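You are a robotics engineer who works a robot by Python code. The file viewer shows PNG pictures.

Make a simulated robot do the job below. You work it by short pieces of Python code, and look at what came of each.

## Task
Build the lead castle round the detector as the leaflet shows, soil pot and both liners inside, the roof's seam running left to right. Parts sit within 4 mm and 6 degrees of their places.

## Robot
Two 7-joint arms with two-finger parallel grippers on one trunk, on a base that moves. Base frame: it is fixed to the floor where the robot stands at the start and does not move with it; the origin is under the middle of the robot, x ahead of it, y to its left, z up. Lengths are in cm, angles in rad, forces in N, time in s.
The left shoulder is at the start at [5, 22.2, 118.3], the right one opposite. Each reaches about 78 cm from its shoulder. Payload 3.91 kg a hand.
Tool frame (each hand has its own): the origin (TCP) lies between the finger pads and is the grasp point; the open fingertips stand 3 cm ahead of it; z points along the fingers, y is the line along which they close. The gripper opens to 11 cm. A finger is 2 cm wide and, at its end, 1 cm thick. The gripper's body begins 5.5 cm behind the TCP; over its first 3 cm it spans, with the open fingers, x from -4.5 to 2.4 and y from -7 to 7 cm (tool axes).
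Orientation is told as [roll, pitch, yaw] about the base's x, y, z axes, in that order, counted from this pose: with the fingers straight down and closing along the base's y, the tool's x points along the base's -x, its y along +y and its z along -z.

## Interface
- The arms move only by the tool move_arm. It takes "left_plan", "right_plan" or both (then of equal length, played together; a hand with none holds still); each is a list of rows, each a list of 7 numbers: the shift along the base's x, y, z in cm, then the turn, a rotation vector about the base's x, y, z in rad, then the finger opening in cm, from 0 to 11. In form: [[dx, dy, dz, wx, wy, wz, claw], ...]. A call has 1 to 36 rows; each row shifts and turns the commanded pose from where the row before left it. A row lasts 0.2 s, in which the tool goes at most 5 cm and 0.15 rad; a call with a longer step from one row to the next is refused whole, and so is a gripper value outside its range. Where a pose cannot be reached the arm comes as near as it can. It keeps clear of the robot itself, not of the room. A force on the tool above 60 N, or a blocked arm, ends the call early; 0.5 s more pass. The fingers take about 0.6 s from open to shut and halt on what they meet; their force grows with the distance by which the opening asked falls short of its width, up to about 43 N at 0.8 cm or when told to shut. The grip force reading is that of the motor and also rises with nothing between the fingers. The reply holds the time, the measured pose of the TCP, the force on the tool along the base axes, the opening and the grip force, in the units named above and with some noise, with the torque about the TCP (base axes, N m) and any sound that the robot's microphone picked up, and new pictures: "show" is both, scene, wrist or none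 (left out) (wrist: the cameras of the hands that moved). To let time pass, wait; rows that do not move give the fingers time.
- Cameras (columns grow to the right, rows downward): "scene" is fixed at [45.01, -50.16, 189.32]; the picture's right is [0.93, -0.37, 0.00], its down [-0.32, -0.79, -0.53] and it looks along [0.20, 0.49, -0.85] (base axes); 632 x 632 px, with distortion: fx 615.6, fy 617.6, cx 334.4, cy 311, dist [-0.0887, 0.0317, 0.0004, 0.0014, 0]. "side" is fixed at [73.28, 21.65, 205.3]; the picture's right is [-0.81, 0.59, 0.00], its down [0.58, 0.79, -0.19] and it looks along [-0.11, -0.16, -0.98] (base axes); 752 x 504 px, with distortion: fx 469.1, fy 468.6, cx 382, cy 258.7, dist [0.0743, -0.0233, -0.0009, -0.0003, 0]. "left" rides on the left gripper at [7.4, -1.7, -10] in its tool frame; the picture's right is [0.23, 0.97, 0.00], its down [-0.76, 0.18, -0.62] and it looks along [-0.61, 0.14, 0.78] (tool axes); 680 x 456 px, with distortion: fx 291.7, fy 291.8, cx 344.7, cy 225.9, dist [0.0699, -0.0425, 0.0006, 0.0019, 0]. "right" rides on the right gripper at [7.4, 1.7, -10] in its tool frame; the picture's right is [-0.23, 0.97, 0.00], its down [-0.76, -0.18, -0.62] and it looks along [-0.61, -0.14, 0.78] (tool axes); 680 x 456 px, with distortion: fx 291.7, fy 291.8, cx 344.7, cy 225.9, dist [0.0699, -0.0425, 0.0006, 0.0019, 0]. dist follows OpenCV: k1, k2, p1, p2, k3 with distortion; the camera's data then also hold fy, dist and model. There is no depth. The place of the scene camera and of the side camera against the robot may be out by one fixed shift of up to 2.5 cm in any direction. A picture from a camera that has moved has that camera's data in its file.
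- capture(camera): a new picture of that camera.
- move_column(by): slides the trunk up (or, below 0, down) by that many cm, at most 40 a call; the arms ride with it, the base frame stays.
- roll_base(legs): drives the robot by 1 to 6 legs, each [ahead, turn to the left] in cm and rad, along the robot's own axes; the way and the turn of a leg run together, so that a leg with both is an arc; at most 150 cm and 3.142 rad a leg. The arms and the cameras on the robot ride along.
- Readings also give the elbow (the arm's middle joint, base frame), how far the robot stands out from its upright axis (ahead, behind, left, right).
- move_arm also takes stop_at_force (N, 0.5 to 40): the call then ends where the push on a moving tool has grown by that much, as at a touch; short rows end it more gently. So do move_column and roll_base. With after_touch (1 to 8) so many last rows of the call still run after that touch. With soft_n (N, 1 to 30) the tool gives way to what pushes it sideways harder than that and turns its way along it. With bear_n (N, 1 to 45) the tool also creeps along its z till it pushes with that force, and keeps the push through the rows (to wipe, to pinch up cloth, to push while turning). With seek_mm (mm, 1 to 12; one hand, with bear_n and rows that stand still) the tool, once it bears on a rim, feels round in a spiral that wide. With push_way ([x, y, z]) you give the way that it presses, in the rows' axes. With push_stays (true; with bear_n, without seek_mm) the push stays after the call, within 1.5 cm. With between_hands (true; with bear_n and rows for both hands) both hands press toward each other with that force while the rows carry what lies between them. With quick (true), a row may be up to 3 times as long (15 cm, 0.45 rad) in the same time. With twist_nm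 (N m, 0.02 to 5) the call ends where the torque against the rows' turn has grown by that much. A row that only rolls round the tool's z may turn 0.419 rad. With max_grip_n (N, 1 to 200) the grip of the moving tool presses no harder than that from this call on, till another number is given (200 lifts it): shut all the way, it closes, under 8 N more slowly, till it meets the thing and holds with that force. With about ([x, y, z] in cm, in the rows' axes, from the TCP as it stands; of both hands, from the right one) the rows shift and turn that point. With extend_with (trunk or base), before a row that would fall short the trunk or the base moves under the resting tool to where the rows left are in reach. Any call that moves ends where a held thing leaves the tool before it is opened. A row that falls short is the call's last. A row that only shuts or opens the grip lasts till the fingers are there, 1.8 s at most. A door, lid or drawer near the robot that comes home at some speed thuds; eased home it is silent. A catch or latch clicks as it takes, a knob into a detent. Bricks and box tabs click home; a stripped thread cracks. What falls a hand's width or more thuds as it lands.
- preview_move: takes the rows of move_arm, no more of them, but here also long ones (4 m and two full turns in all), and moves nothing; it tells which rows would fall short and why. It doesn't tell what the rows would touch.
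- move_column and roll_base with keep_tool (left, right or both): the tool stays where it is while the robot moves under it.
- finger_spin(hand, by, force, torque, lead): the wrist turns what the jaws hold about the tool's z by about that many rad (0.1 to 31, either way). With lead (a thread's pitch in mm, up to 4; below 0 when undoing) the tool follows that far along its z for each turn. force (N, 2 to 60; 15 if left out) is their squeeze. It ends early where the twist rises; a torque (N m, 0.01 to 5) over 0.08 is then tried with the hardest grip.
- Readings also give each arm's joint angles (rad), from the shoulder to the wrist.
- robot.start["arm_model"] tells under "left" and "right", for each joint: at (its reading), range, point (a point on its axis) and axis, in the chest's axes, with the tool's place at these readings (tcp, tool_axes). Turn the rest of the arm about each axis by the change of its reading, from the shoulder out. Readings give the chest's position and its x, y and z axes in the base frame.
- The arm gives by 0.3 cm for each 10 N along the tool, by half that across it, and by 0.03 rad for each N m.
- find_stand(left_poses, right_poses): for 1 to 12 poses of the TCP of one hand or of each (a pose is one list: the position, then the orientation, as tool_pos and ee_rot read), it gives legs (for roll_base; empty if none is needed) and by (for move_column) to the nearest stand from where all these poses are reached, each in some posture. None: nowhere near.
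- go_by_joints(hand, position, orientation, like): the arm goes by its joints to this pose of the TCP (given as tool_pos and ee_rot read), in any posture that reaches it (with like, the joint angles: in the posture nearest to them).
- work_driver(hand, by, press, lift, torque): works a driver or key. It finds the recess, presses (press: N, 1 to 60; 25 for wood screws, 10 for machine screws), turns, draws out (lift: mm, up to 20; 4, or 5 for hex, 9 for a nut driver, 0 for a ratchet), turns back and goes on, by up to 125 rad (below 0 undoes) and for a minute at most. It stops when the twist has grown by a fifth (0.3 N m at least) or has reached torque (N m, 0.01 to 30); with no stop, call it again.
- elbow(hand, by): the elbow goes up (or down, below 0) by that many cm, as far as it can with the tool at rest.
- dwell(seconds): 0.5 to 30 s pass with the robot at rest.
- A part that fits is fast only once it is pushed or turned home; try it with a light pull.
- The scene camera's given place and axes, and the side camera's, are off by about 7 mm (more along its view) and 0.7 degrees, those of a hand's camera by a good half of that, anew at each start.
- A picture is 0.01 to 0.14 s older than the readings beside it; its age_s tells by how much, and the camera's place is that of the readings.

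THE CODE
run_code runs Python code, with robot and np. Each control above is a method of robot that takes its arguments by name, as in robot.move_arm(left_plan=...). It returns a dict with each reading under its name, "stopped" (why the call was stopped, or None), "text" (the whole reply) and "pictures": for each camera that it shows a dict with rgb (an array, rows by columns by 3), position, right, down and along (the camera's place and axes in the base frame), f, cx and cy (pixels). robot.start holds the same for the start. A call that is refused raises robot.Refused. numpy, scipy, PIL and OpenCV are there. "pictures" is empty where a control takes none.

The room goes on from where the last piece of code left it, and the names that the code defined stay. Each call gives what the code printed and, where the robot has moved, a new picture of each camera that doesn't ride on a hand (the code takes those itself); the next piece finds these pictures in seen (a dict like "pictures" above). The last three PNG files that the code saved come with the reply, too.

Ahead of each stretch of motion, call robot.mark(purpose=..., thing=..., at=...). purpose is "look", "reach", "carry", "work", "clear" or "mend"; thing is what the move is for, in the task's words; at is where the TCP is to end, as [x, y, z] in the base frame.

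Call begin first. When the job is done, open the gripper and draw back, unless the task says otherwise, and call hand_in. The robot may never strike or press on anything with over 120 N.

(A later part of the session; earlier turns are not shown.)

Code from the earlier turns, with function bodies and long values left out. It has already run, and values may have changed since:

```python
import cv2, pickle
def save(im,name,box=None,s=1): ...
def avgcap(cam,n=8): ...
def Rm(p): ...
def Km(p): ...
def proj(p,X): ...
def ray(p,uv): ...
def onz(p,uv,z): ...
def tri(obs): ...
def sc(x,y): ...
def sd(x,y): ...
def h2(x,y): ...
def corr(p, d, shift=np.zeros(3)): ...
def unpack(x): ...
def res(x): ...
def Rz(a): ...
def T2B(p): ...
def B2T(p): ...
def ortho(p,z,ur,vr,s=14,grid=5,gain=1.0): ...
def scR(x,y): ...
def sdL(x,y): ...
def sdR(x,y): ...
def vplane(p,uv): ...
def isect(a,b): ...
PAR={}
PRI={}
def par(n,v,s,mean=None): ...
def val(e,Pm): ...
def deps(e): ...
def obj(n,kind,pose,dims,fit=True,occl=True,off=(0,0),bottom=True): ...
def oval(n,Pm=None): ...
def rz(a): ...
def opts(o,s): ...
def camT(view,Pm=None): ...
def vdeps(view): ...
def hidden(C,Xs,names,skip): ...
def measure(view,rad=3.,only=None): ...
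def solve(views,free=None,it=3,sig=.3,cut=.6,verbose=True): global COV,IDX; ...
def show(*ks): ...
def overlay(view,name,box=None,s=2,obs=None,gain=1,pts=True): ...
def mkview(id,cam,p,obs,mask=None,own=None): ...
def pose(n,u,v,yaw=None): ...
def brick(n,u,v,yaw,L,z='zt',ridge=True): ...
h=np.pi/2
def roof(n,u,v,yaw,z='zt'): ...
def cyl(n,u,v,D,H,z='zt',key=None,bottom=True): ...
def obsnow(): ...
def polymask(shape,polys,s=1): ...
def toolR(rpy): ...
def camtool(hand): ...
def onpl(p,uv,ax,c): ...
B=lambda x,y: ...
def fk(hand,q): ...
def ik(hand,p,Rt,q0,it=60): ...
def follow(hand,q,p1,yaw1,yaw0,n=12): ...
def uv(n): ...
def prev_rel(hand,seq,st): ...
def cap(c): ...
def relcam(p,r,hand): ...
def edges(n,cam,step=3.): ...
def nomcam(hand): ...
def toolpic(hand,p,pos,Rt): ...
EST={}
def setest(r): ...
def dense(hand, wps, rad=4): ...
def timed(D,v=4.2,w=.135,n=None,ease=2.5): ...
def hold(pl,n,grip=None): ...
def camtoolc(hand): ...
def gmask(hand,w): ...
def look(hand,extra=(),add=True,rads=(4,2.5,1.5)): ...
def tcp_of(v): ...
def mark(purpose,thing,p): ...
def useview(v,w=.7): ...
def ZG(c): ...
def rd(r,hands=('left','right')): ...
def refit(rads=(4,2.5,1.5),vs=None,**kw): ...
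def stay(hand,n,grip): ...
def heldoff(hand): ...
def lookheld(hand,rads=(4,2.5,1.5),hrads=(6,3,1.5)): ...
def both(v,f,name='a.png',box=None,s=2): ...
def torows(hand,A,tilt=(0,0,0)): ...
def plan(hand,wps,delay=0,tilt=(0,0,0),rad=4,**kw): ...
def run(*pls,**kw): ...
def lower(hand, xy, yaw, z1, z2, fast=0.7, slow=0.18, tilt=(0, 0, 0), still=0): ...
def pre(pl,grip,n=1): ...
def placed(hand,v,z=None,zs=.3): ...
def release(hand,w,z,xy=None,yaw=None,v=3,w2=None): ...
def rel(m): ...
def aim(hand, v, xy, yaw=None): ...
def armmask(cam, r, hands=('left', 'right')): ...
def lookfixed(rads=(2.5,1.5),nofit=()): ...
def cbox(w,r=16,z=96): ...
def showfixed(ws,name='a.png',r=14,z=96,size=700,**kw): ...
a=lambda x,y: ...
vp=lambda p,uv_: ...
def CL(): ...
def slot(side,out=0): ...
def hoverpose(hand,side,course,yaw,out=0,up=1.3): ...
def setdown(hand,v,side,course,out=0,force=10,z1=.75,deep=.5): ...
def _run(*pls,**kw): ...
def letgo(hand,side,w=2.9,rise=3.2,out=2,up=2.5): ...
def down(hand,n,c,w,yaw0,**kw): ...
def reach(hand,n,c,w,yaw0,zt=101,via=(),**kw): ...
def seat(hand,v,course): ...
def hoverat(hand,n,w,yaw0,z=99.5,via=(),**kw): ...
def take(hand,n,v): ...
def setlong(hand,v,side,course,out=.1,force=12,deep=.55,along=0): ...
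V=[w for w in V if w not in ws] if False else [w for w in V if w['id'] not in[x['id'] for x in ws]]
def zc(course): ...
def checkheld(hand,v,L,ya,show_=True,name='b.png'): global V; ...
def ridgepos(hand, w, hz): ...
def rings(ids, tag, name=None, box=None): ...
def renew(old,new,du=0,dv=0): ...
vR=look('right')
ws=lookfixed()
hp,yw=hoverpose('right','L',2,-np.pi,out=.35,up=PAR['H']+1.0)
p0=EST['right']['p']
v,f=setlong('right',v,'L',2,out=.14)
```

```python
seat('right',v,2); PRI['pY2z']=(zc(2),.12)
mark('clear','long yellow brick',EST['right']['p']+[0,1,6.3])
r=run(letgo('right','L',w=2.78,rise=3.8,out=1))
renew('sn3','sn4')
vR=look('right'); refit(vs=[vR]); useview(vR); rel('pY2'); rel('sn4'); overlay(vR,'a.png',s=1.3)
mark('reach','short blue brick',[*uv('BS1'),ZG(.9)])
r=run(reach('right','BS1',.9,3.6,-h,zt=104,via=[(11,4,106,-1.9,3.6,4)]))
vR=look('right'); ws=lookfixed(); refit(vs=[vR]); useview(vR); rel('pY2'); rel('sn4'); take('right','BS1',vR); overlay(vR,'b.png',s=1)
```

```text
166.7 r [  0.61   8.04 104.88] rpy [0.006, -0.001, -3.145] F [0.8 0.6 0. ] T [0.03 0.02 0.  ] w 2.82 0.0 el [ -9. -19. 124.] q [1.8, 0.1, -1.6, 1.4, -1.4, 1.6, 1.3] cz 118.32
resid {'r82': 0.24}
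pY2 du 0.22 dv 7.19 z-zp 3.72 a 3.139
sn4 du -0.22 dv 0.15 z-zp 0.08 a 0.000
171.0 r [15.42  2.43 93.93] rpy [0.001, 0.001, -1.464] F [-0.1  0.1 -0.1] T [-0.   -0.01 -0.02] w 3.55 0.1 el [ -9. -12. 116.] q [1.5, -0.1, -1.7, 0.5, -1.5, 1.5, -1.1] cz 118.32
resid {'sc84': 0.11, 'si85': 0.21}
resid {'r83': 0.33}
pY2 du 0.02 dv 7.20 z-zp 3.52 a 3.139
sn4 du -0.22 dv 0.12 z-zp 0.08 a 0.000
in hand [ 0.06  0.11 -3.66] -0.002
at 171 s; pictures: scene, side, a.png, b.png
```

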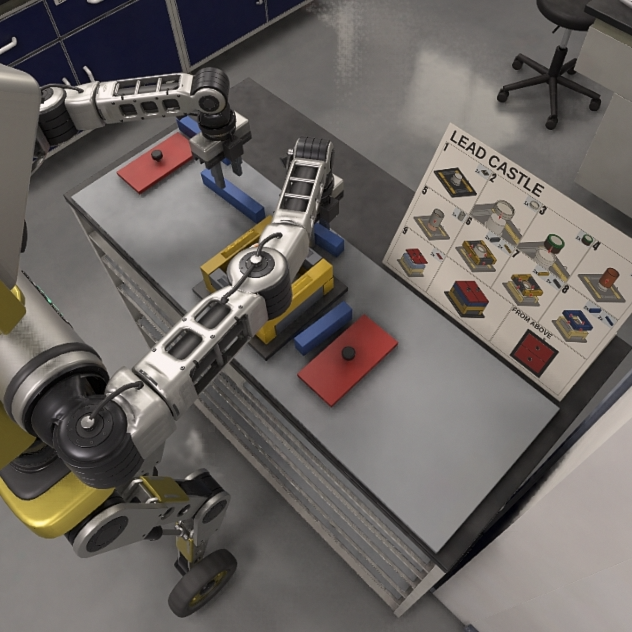

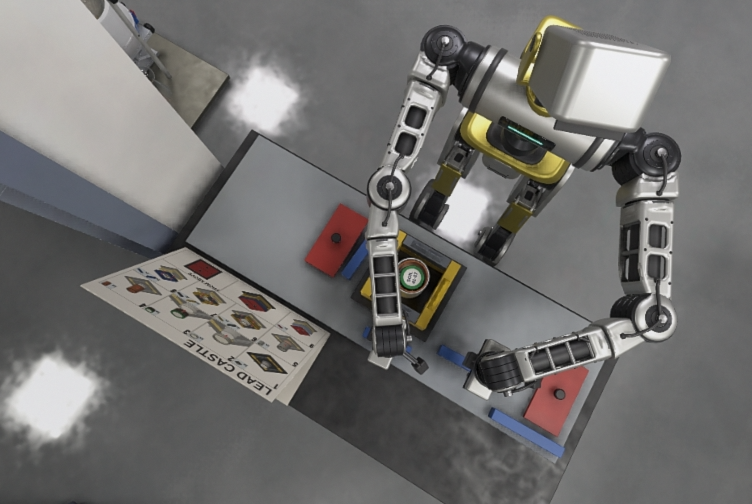

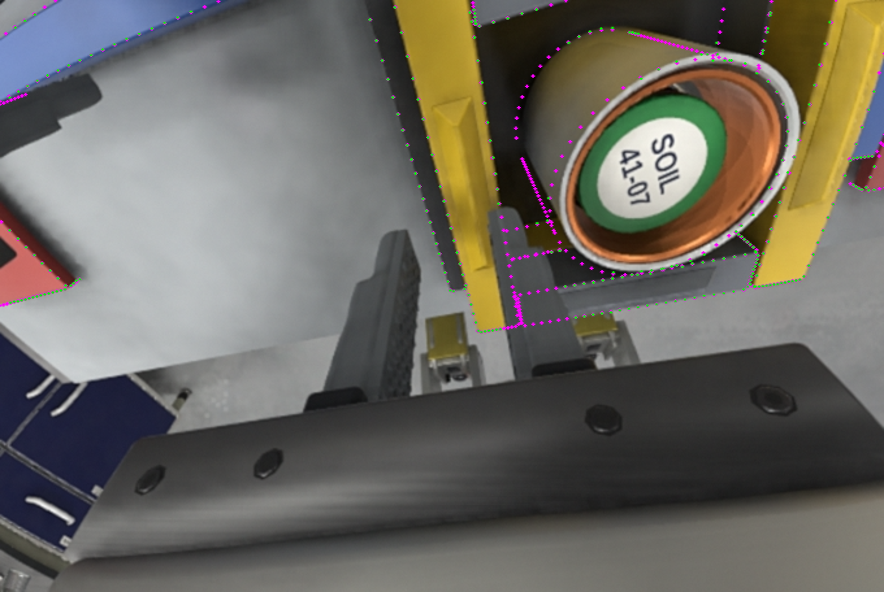

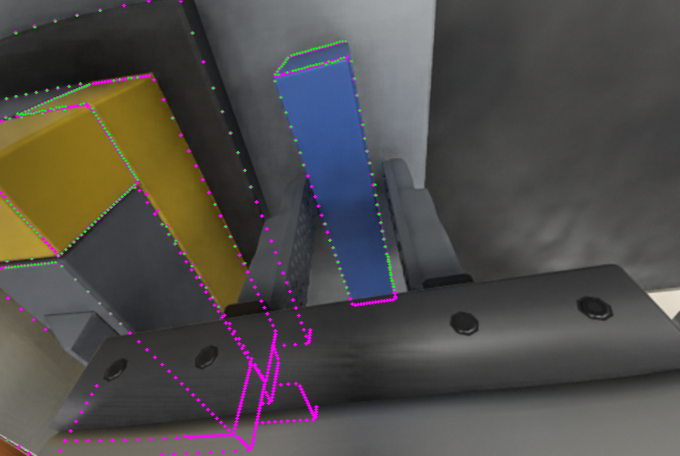

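```python
r=run(stay('right',2,0),max_grip_n=200)
hp,yw=hoverpose('right','L',3,-np.pi,out=.15,up=1.5); mark('carry','short blue brick, third course left',hp-[0,0,1.5]); p0=EST['right']['p']
r=run(plan('right',[(*p0[:2],105.5,EST['right']['yaw'],0,3),(hp[0],hp[1]+.2,106.3,yw,0,1.5),(*hp,yw,0)],v=3,ease=4.5,w=.125))
print('aimed',hp); renew('sn4','sn5',dv=-.15); v,f=lookheld('right'); print('slot',slot('L')); rel('sn5'); both(v,f,s=1.3)
```

```text
171.7 r [15.62  2.47 93.9 ] rpy [0.001, 0.001, -1.464] F [ 3.3  1.4 -0.4] T [0.03 0.01 0.02] w 2.4 43.3 el [ -9. -12. 116.] q [1.5, -0.1, -1.7, 0.5, -1.5, 1.5, -1.1] cz 118.32
176.7 r [  0.63   7.17 103.75] rpy [0.007, 0.004, -3.139] F [  0.9   0.8 -10.1] T [ 0.04 -0.02  0.01] w 2.4 43.4 el [ -9. -20. 123.] q [1.7, 0.2, -1.6, 1.5, -1.4, 1.6, 1.3] cz 118.03
aimed [  0.64   7.23 103.73]
hBS1u=0.044±0.01  hBS1v=-0.013±0.01  hBS1z=296.338±0.01  hBS1a=0.001±0.00
resid {'r86': 0.26}
tcp [  0.65   7.09 103.72] thing at [  0.61   7.09 100.06] yaw -3.139 res 0.47
slot (array([0.57, 7.08]), np.float64(0.0007400504370311894))
sn5 du -0.23 dv -0.06 z-zp 0.08 a 0.000
at 177 s; pictures: scene, side, a.png
```

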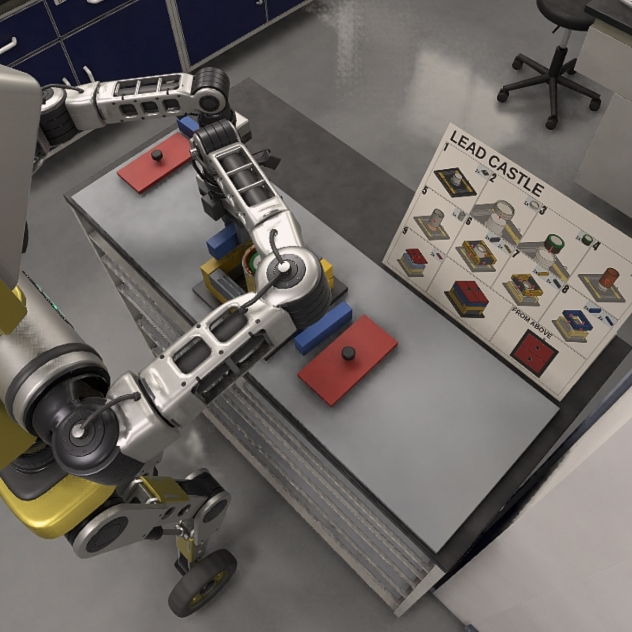

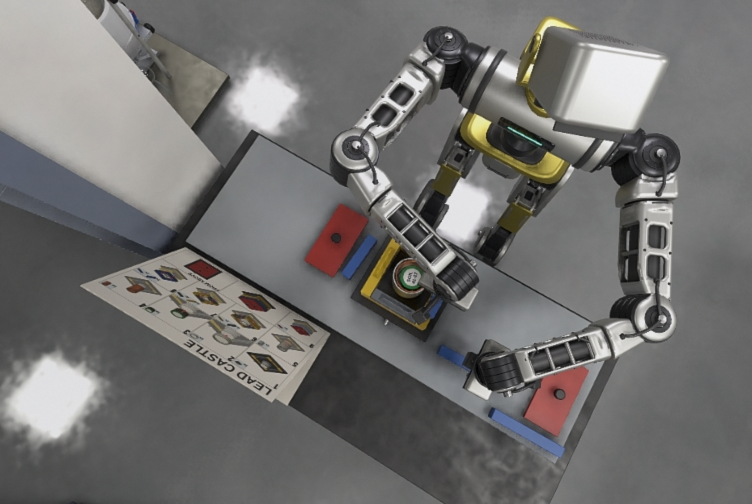

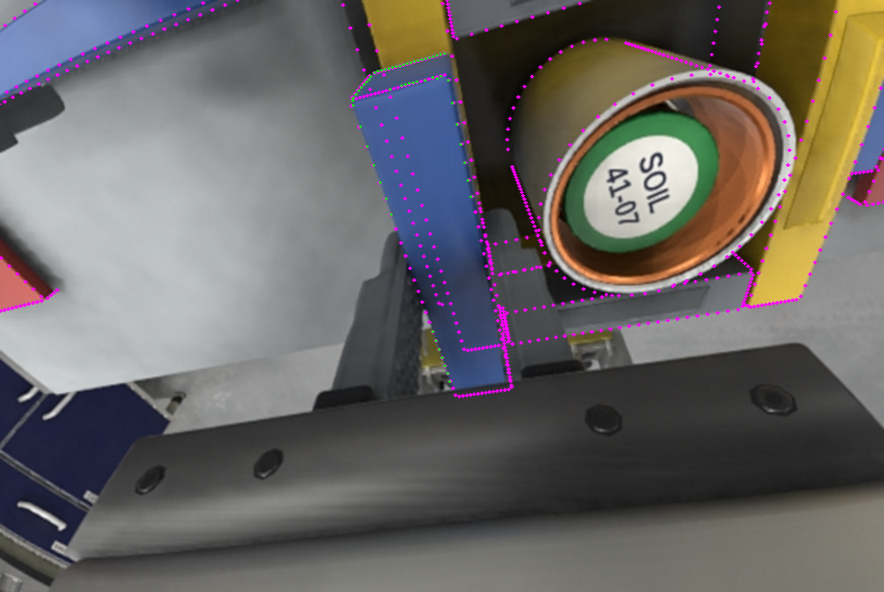

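```python
v,f=setdown('right',v,'L',3,out=-.02); both(v,f,s=1.0)
```

```text
corr [-0.03 -0.04] -0.002
179.4 r [  0.72   7.11 102.34] rpy [0.003, -0.001, -3.148] F [ 0.1 -0.6 -7.3] T [0.02 0.01 0.03] w 2.4 43.0 el [ -9. -20. 122.] q [1.7, 0.2, -1.7, 1.5, -1.4, 1.5, 1.3] cz 118.02
STOPPED stopped in row 10 (right hand): the force on the tool changed by as much as was asked; the commanded pose now lies on the row's line, as far along as the tool got
hBS1u=0.052±0.01  hBS1v=-0.009±0.01  hBS1z=296.338±0.01  hBS1a=0.001±0.00
resid {'r87': 0.3}
tcp [  0.64   7.04 102.29] thing at [ 0.59  7.04 98.63] yaw 3.136 res 0.52
  off slot [ 0.01 -0.04] height over seat 0.06
at 179 s; pictures: scene, side, a.png
```

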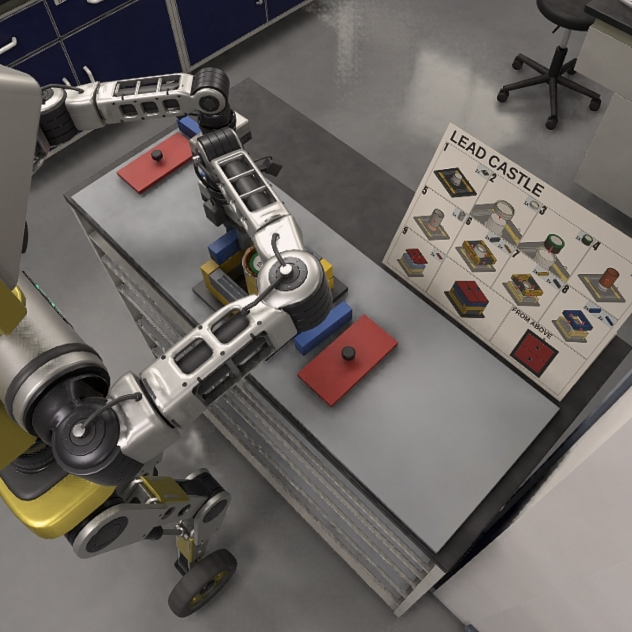

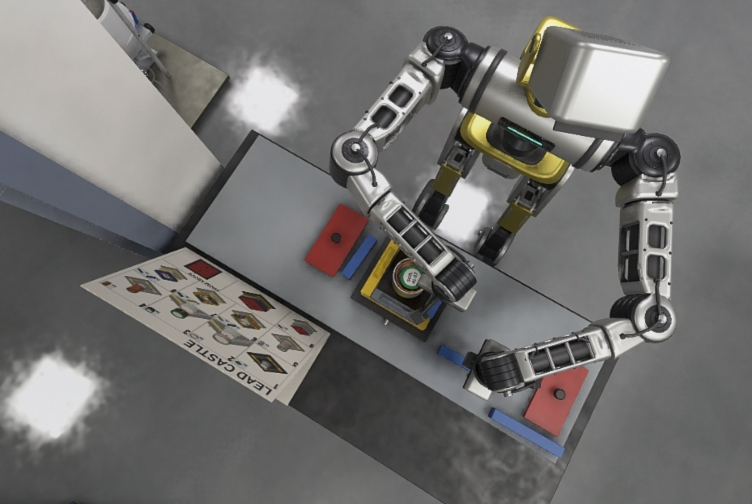

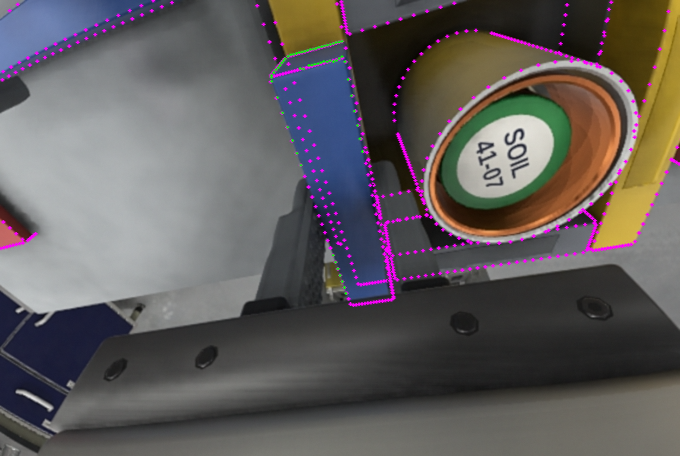

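```python
seat('right',v,3); PRI['pBS1z']=(zc(3),.08)
mark('clear','short blue brick',EST['right']['p']+[0,0,5.2])
r=run(release('right',2.9,107.5,v=2))
vR=look('right'); refit(vs=[vR]); useview(vR); rel('pBS1')
mark('reach','short blue brick',[*uv('BS2'),ZG(1.45)])
r=run(reach('right','BS2',1.45,3.5,-np.pi,zt=107))
vR=look('right'); ws=lookfixed(); refit(vs=[vR]); useview(vR); rel('pBS1'); rel('sn5'); take('right','BS2',vR); overlay(vR,'b.png',s=1)
```

```text
181.7 r [  0.42   7.13 107.49] rpy [0.004, -0.001, -3.147] F [ 0.2 -0.4 -0.4] T [0.01 0.01 0.  ] w 2.92 0.0 el [ -9. -20. 125.] q [1.8, 0.2, -1.6, 1.4, -1.3, 1.6, 1.3] cz 118.1
resid {'r88': 0.2}
pBS1 du 0.05 dv 7.21 z-zp 7.08 a 3.132
184.6 r [  1.47 -13.81  94.36] rpy [0.004, 0.004, -3.213] F [-0.4 -0.1  0.2] T [-0.01  0.    0.01] w 3.53 0.0 el [-16. -36. 118.] q [1.6, 0.8, -1.7, 1.8, -1.6, 1.4, 1.1] cz 118.29
resid {'sc90': 0.13, 'si91': 0.23}
resid {'r89': 0.3}
pBS1 du 0.04 dv 7.22 z-zp 7.07 a 3.133
sn5 du -0.16 dv -0.22 z-zp 0.08 a 0.000
in hand [ 0.02  0.04 -4.24] 0.003
at 185 s; pictures: scene, side, b.png
```

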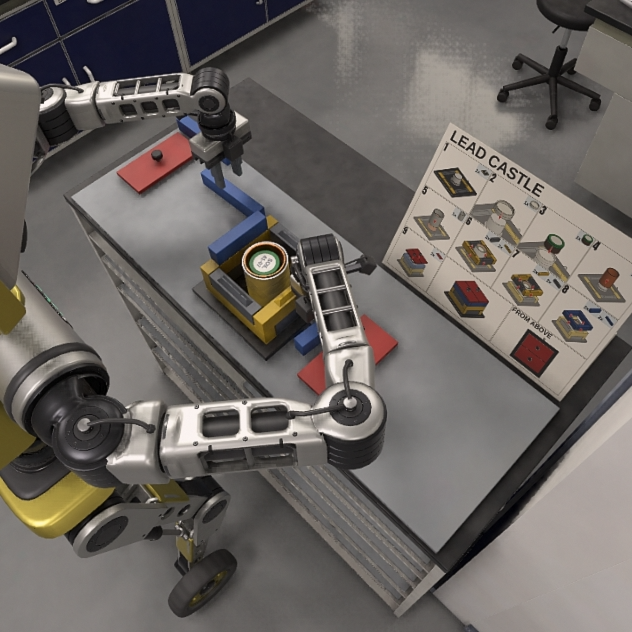

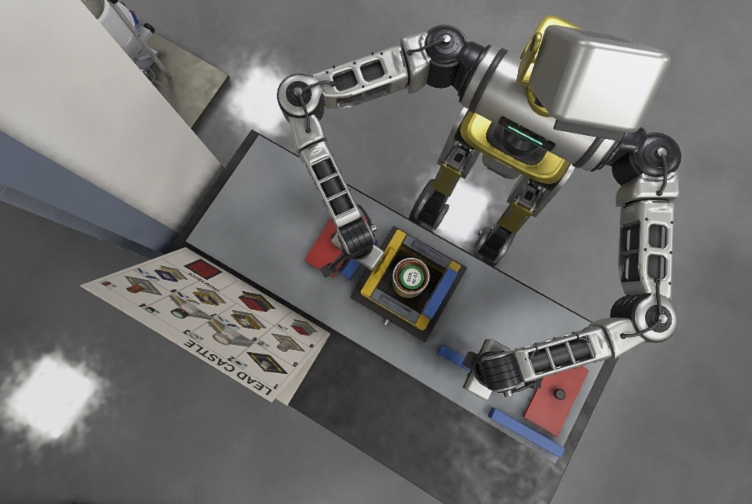

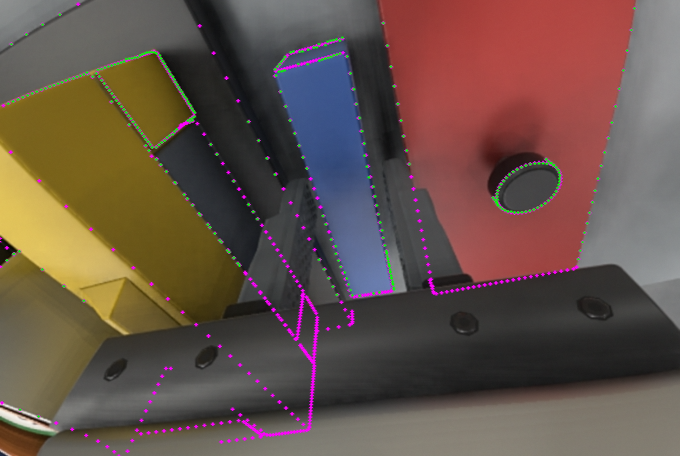

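```python
VB={w['id']:w for w in V}
def rim(ids,init,tag='w',rads=(3,2,1.5),D=None,z=None):
    par(tag+'u',PAR['Pu']+init[0],.5);par(tag+'v',PAR['Pv']+init[1],.5)
    obj(tag,'ring',[tag+'u',tag+'v',z or PAR['psnz']+PAR['snH'],0],[D or 'snD',D or 'snD',0],occl=False); vs=[]
    for i in ids:
        w=dict(VB[i]); w['obs']=[tag]; w['M']={}; vs.append(w)
    for rad in rads:
        for w in vs: measure(w,rad if w['cam'] in('left','right') else min(rad,1.5))
        solve(vs,free=lambda s:s in(tag+'u',tag+'v'),verbose=False)
    print(ids,'du %.2f dv %.2f'%(PAR[tag+'u']-PAR['Pu'],PAR[tag+'v']-PAR['Pv']),'res',[round(float(w['rms']),2) for w in vs]); return vs
ims=[]
for i,init in(('r81',(-.2,.2)),('r82',(-.2,-.1)),('r86',(-.2,-.1)),('r87',(-.2,-.1)),('r88',(-.2,-.2))):
    vs=rim([i],init); c=proj(camT(vs[0]),np.array([.6,-.2,100.7])).astype(int)
    ims.append(overlay(vs[0],None,(c[0]-130,c[1]-110,c[0]+130,c[1]+110),2))
rim(['sc78','si79'],(-.2,.2)); vs=rim(['sc90','si91'],(-.2,-.2)); ims.append(np.zeros_like(ims[0]))
save(np.vstack([np.hstack(ims[:3]),np.hstack(ims[3:])]),'a.png'); showfixed(vs,'b.png',r=7,z=100)
```

```text
['r81'] du -0.22 dv 0.17 res [0.29]
['r82'] du -0.15 dv -0.24 res [0.16]
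['r86'] du -0.15 dv -0.24 res [0.1]
['r87'] du -0.16 dv -0.24 res [0.15]
['r88'] du -0.16 dv -0.23 res [0.1]
['sc78', 'si79'] du -0.20 dv 0.18 res [0.21, 0.25]
['sc90', 'si91'] du -0.16 dv -0.23 res [0.21, 0.26]
at 185 s; pictures: a.png, b.png
```

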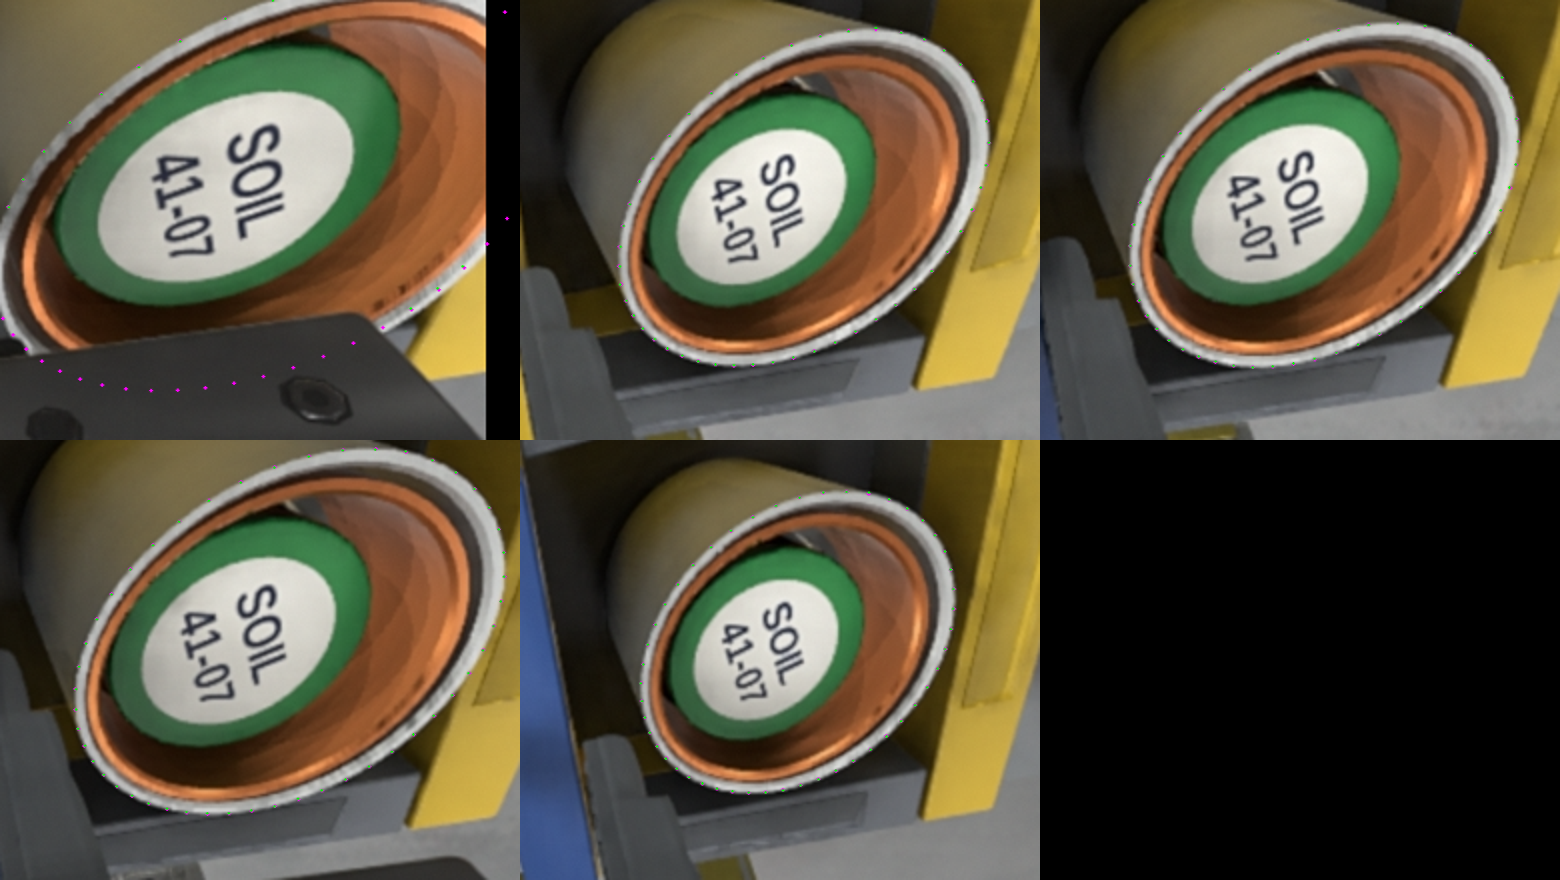

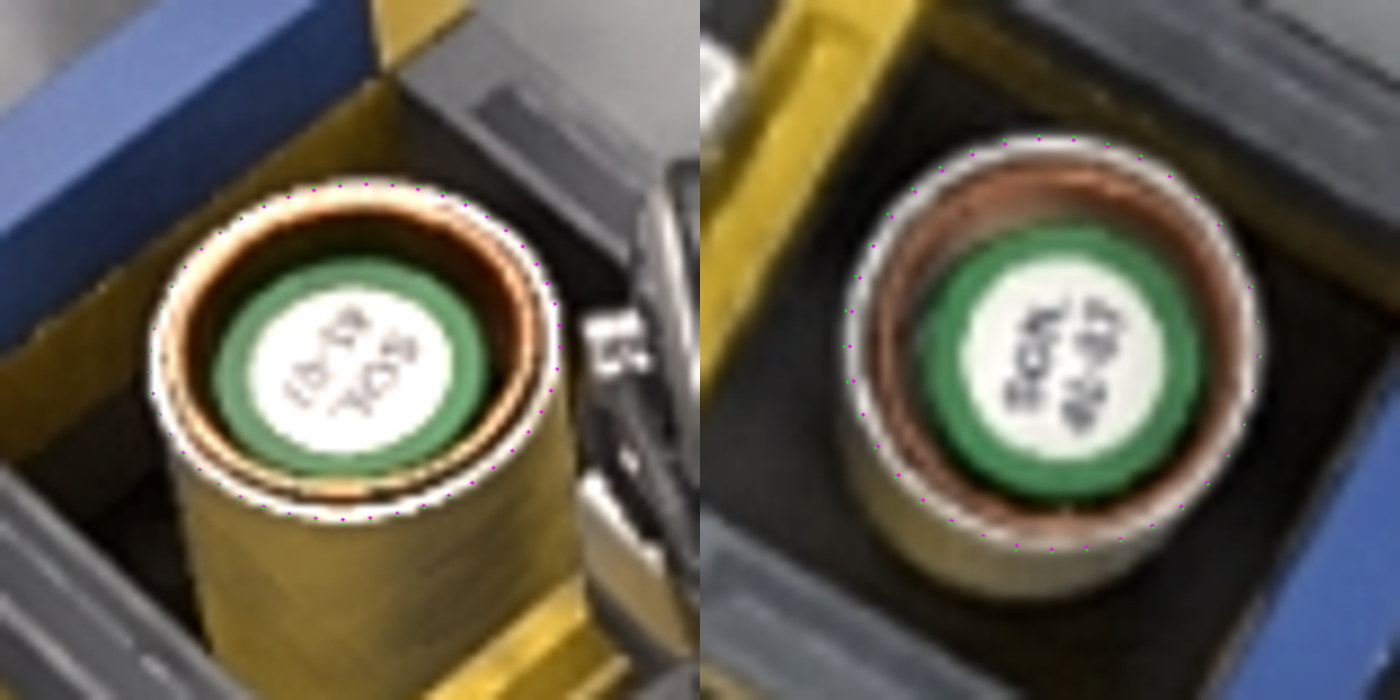

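```python
r=run(stay('right',2,0),max_grip_n=200)
hp,yw=hoverpose('right','R',3,-np.pi,out=.1,up=1.5); mark('carry','short blue brick, third course right',hp-[0,0,1.5]); p0=EST['right']['p']
r=run(plan('right',[(*p0[:2],106,EST['right']['yaw'],0,2.5),(*hp[:2],106,yw,0,1.5),(*hp,yw,0)],v=2.4,ease=4))
print('aimed',hp); v,f=lookheld('right'); print('slot',slot('R')); both(v,f,s=1.0)
```

```text
185.4 r [  1.46 -13.85  94.36] rpy [0.002, 0.004, -3.213] F [ 0.5 -1.6  0.3] T [-0.09 -0.03  0.08] w 2.4 43.1 el [-16. -36. 118.] q [1.6, 0.8, -1.7, 1.8, -1.6, 1.4, 1.1] cz 118.29
188.8 r [  0.5   -7.43 104.35] rpy [0.001, -0.001, -3.143] F [ -0.8  -0.3 -11.1] T [0.02 0.01 0.01] w 2.4 42.7 el [-13. -32. 122.] q [1.8, 0.6, -1.6, 1.8, -1.4, 1.6, 1.1] cz 117.9
aimed [  0.6   -7.52 104.3 ]
hBS2u=0.008±0.00  hBS2v=0.007±0.01  hBS2z=295.778±0.01  hBS2a=-0.002±0.00
resid {'r92': 0.21}
tcp [  0.6   -7.47 104.47] thing at [  0.59  -7.48 100.25] yaw 3.139 res 0.26
slot (array([ 0.58, -7.42]), np.float64(0.0007449061563060966))
at 189 s; pictures: scene, side, a.png
```

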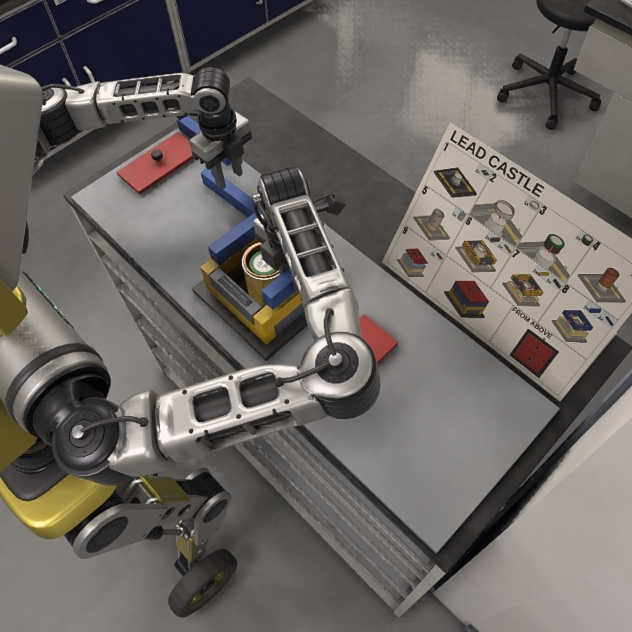

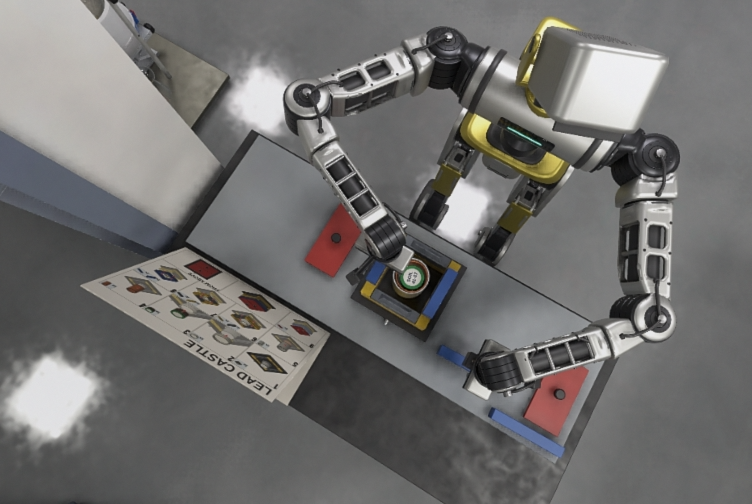

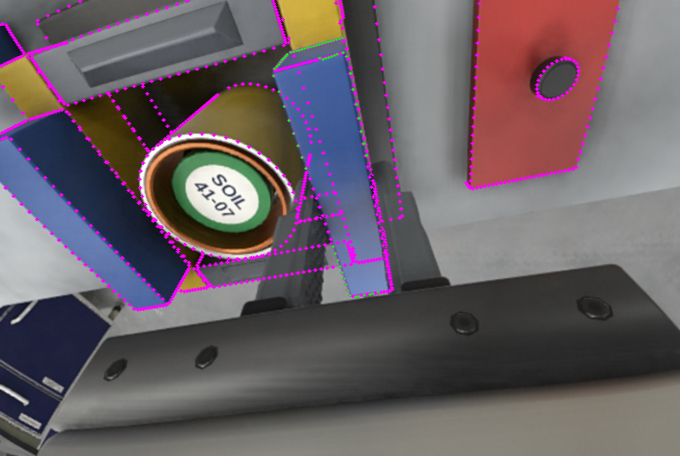

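```python
v,f=setdown('right',v,'R',3,out=0); both(v,f,s=1.0)
```

```text
corr [-0.01  0.06] 0.004
191.7 r [  0.52  -7.26 102.72] rpy [0.007, 0.004, -3.14] F [ 0.9 -1.8 -9.2] T [-0.03 -0.07 -0.02] w 2.4 43.4 el [-13. -33. 122.] q [1.7, 0.6, -1.6, 1.8, -1.4, 1.6, 1.1] cz 117.89
STOPPED stopped in row 11 (right hand): the force on the tool changed by as much as was asked; the commanded pose now lies on the row's line, as far along as the tool got
hBS2u=0.009±0.00  hBS2v=0.004±0.01  hBS2z=295.779±0.01  hBS2a=-0.002±0.00
resid {'r93': 0.24}
tcp [  0.65  -7.35 102.88] thing at [ 0.66 -7.38 98.66] yaw -3.142 res 0.26
  off slot [0.07 0.05] height over seat 0.09
at 192 s; pictures: scene, side, a.png
```

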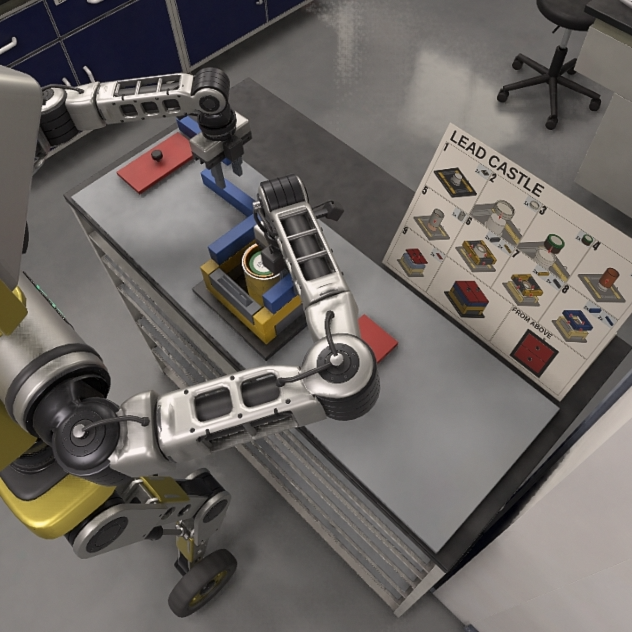

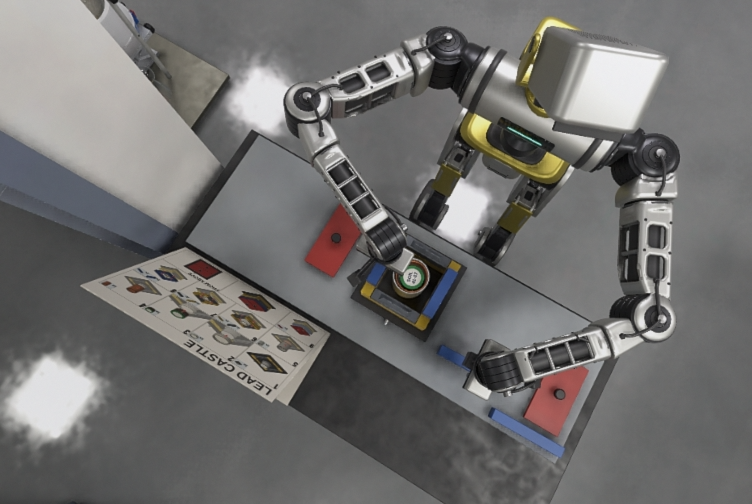

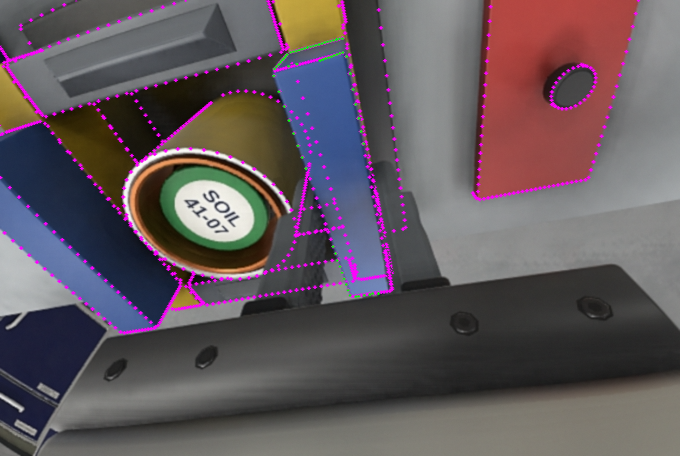

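```python
seat('right',v,3); PRI['pBS2z']=(zc(3),.08)
mark('clear','short blue brick',EST['right']['p']+[0,-2,5.7])
r=run(letgo('right','R',w=2.9),down('left','BL1',.8,3.6,-h))
vL=look('left'); vR=look('right'); refit(vs=[vL,vR]); rel('pBS1'); rel('pBS2'); rel('sn5'); useview(vL); useview(vR)
take('left','BL1',vL); overlay(vL,'a.png',s=1.0)
VB={w['id']:w for w in V}
g=lambda im:np.clip(255*(im/255)**.7*1.1,0,255)
A=cv2.resize(g(VB['r51']['p']['rgb'][70:320,0:280]),None,fx=3,fy=3,interpolation=cv2.INTER_CUBIC)
B=cv2.resize(g(VB['l17']['p']['rgb'][190:315,285:425]),None,fx=6,fy=6,interpolation=cv2.INTER_CUBIC)
save(np.clip(np.hstack([A,B]),0,255),'b.png')
save(np.hstack([np.clip(VB[k]['p']['rgb'][y:y+200,x:x+170]*1.4,0,255) for k,x,y in(('r13',510,10),('r29',510,50))]),'c.png',s=4)
```

```text
194.0 r [  0.62  -9.24 108.51] rpy [-0.004, -0.004, -3.132] F [-0.6 -0.4  0. ] T [ 0.01 -0.04  0.  ] w 2.91 0.0 el [-15. -34. 124.] q [1.8, 0.7, -1.6, 1.7, -1.4, 1.7, 1.1] cz 118.07
194.0 l [10.45 22.37 93.9 ] rpy [0.003, 0.0, -1.524] F [-0.4  0.2  0. ] T [-0.02  0.01 -0.01] w 3.5 0.0 el [-12.  40. 113.] q [1.4, 0.5, -1.4, 1.3, 1.4, -1.6, -0.8] cz 118.07
resid {'l94': 0.44, 'r95': 0.28}
pBS1 du 0.05 dv 7.23 z-zp 7.06 a 3.129
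pBS2 du 0.05 dv -7.21 z-zp 7.11 a -3.140
sn5 du -0.15 dv -0.21 z-zp 0.09 a 0.000
in hand [-0.05 -0.   -3.69] 0.001
at 194 s; pictures: scene, side, a.png, b.png, c.png
```

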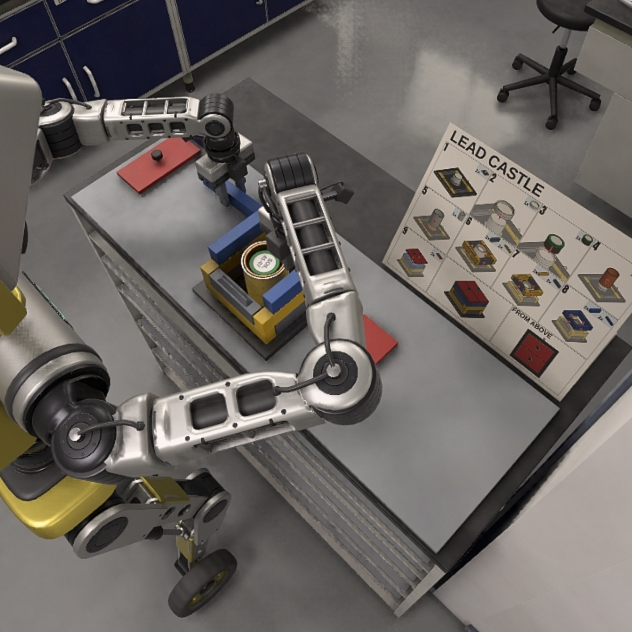

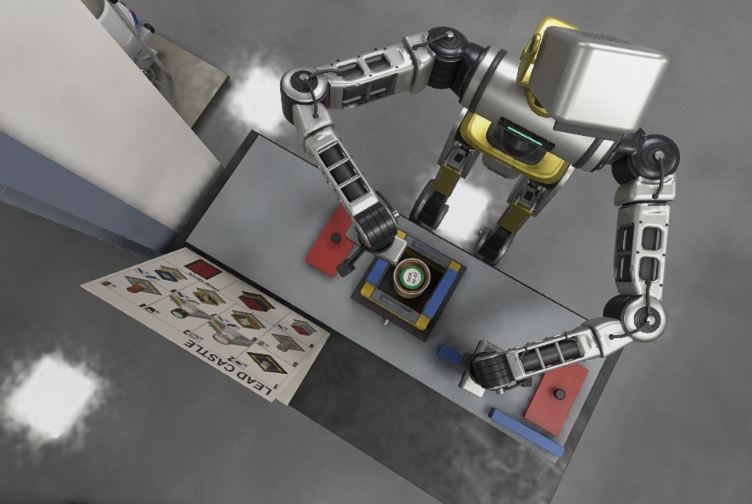

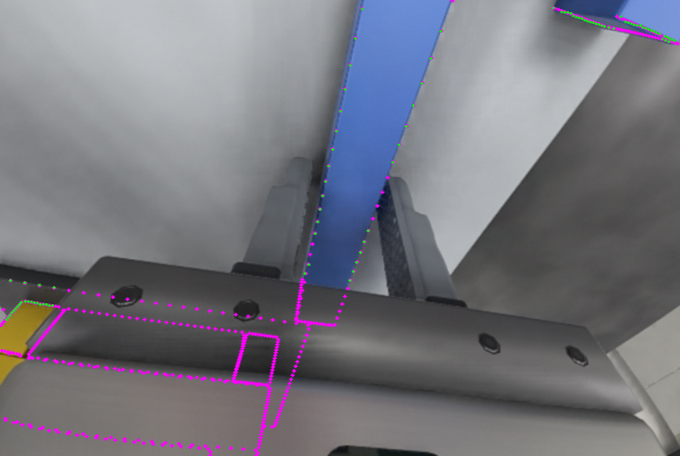

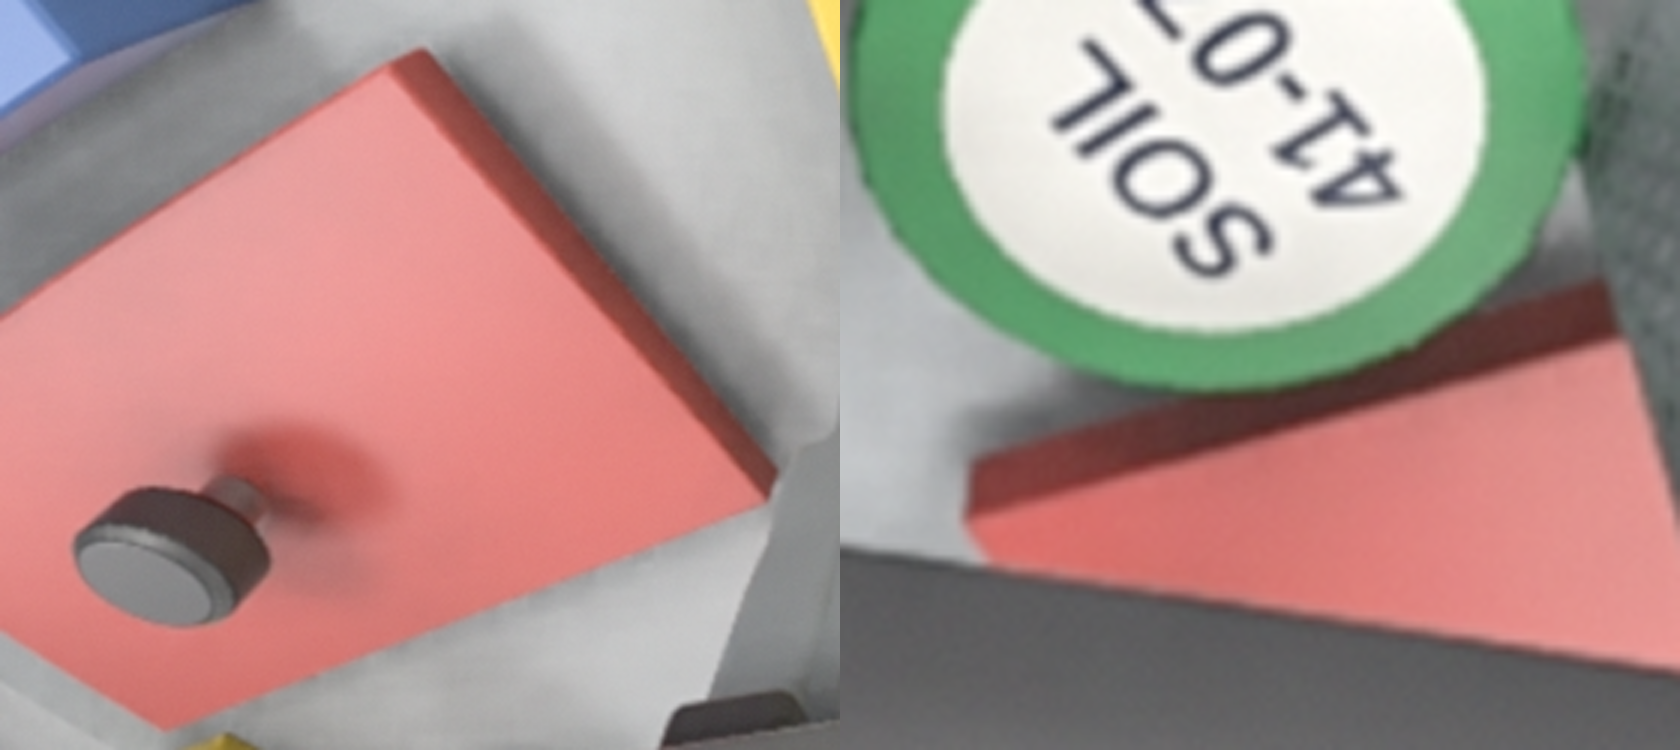

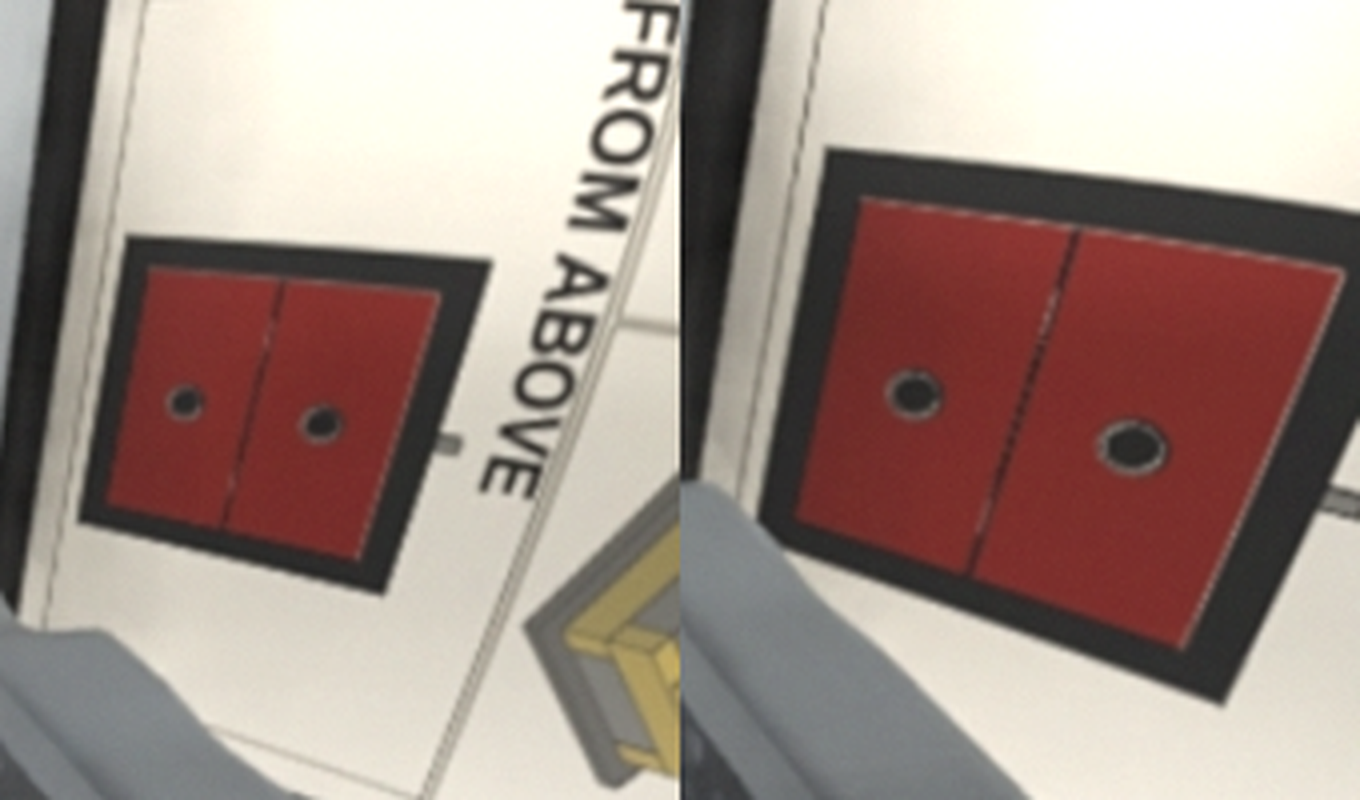

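```python
print(tcp_of(vL)[0],uv('BL1')); PAR['hBL1u']=0.0; PRI['hBL1u']=(0.0,.02)
r=run(stay('left',2,0),max_grip_n=200)
hp,yw=hoverpose('left','B',3,-h,out=.25,up=PAR['H']+1.1); mark('carry','long blue brick, third course back',hp-[0,0,4.5]); p0=EST['left']['p']
r=run(plan('left',[(*p0[:2],108,EST['left']['yaw'],0,3.5),(hp[0]+.3,hp[1],108.3,yw,0,1.2),(*hp,yw,0)],v=3,ease=4.5),
      plan('right',[(*uv('R2'),107,-np.pi,4.5,5),(*uv('R2'),101,-np.pi,4.5)],v=3))
print('aimed',hp); vR=look('right'); refit(vs=[vR]); useview(vR); v,f=lookheld('left'); print('slot',slot('B')); both(v,f,s=1.3); checkheld('left',v,'Ll',h)
```

```text
[10.45 22.24 93.9 ] [10.45 22.29]
194.8 l [10.42 22.37 93.95] rpy [0.002, 0.002, -1.525] F [-0.2 -0.   0.8] T [ 0.   -0.12  0.02] w 2.42 43.4 el [-12.  40. 113.] q [1.4, 0.5, -1.4, 1.3, 1.4, -1.6, -0.8] cz 118.07
199.2 l [  8.05  -0.22 106.76] rpy [0.002, -0.004, -1.567] F [  0.5  -0.  -15.7] T [-0.   -0.01  0.03] w 2.43 43.6 el [ -9.  22. 120.] q [1.6, -0.1, -1.4, 0.9, 1.5, -1.8, -0.6] cz 118.24
199.2 r [  0.68 -20.99 101.05] rpy [-0.004, -0.004, -3.144] F [ 0.6 -0.1  0.1] T [ 0.04  0.   -0.01] w 4.51 0.1 el [-21. -41. 120.] q [1.7, 1.0, -1.7, 1.8, -1.5, 1.6, 0.8] cz 118.24
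aimed [  8.08  -0.17 106.76]
resid {'r96': 0.29}
hBL1u=0.000±0.02  hBL1v=0.008±0.01  hBL1z=296.304±0.01  hBL1a=-0.002±0.00
resid {'l97': 0.4}
tcp [  8.1   -0.36 106.64] thing at [  8.11  -0.36 102.94] yaw -1.567 res 0.30
slot (array([ 7.83, -0.16]), np.float64(1.5716468285989484))
resid {'sc98': 0.17, 'si99': 0.24}
tu=8.264±0.07  tv=-0.326±0.04  tz=102.714±0.10  ta=1.574±0.01
at 199 s; pictures: scene, side, a.png, b.png
```

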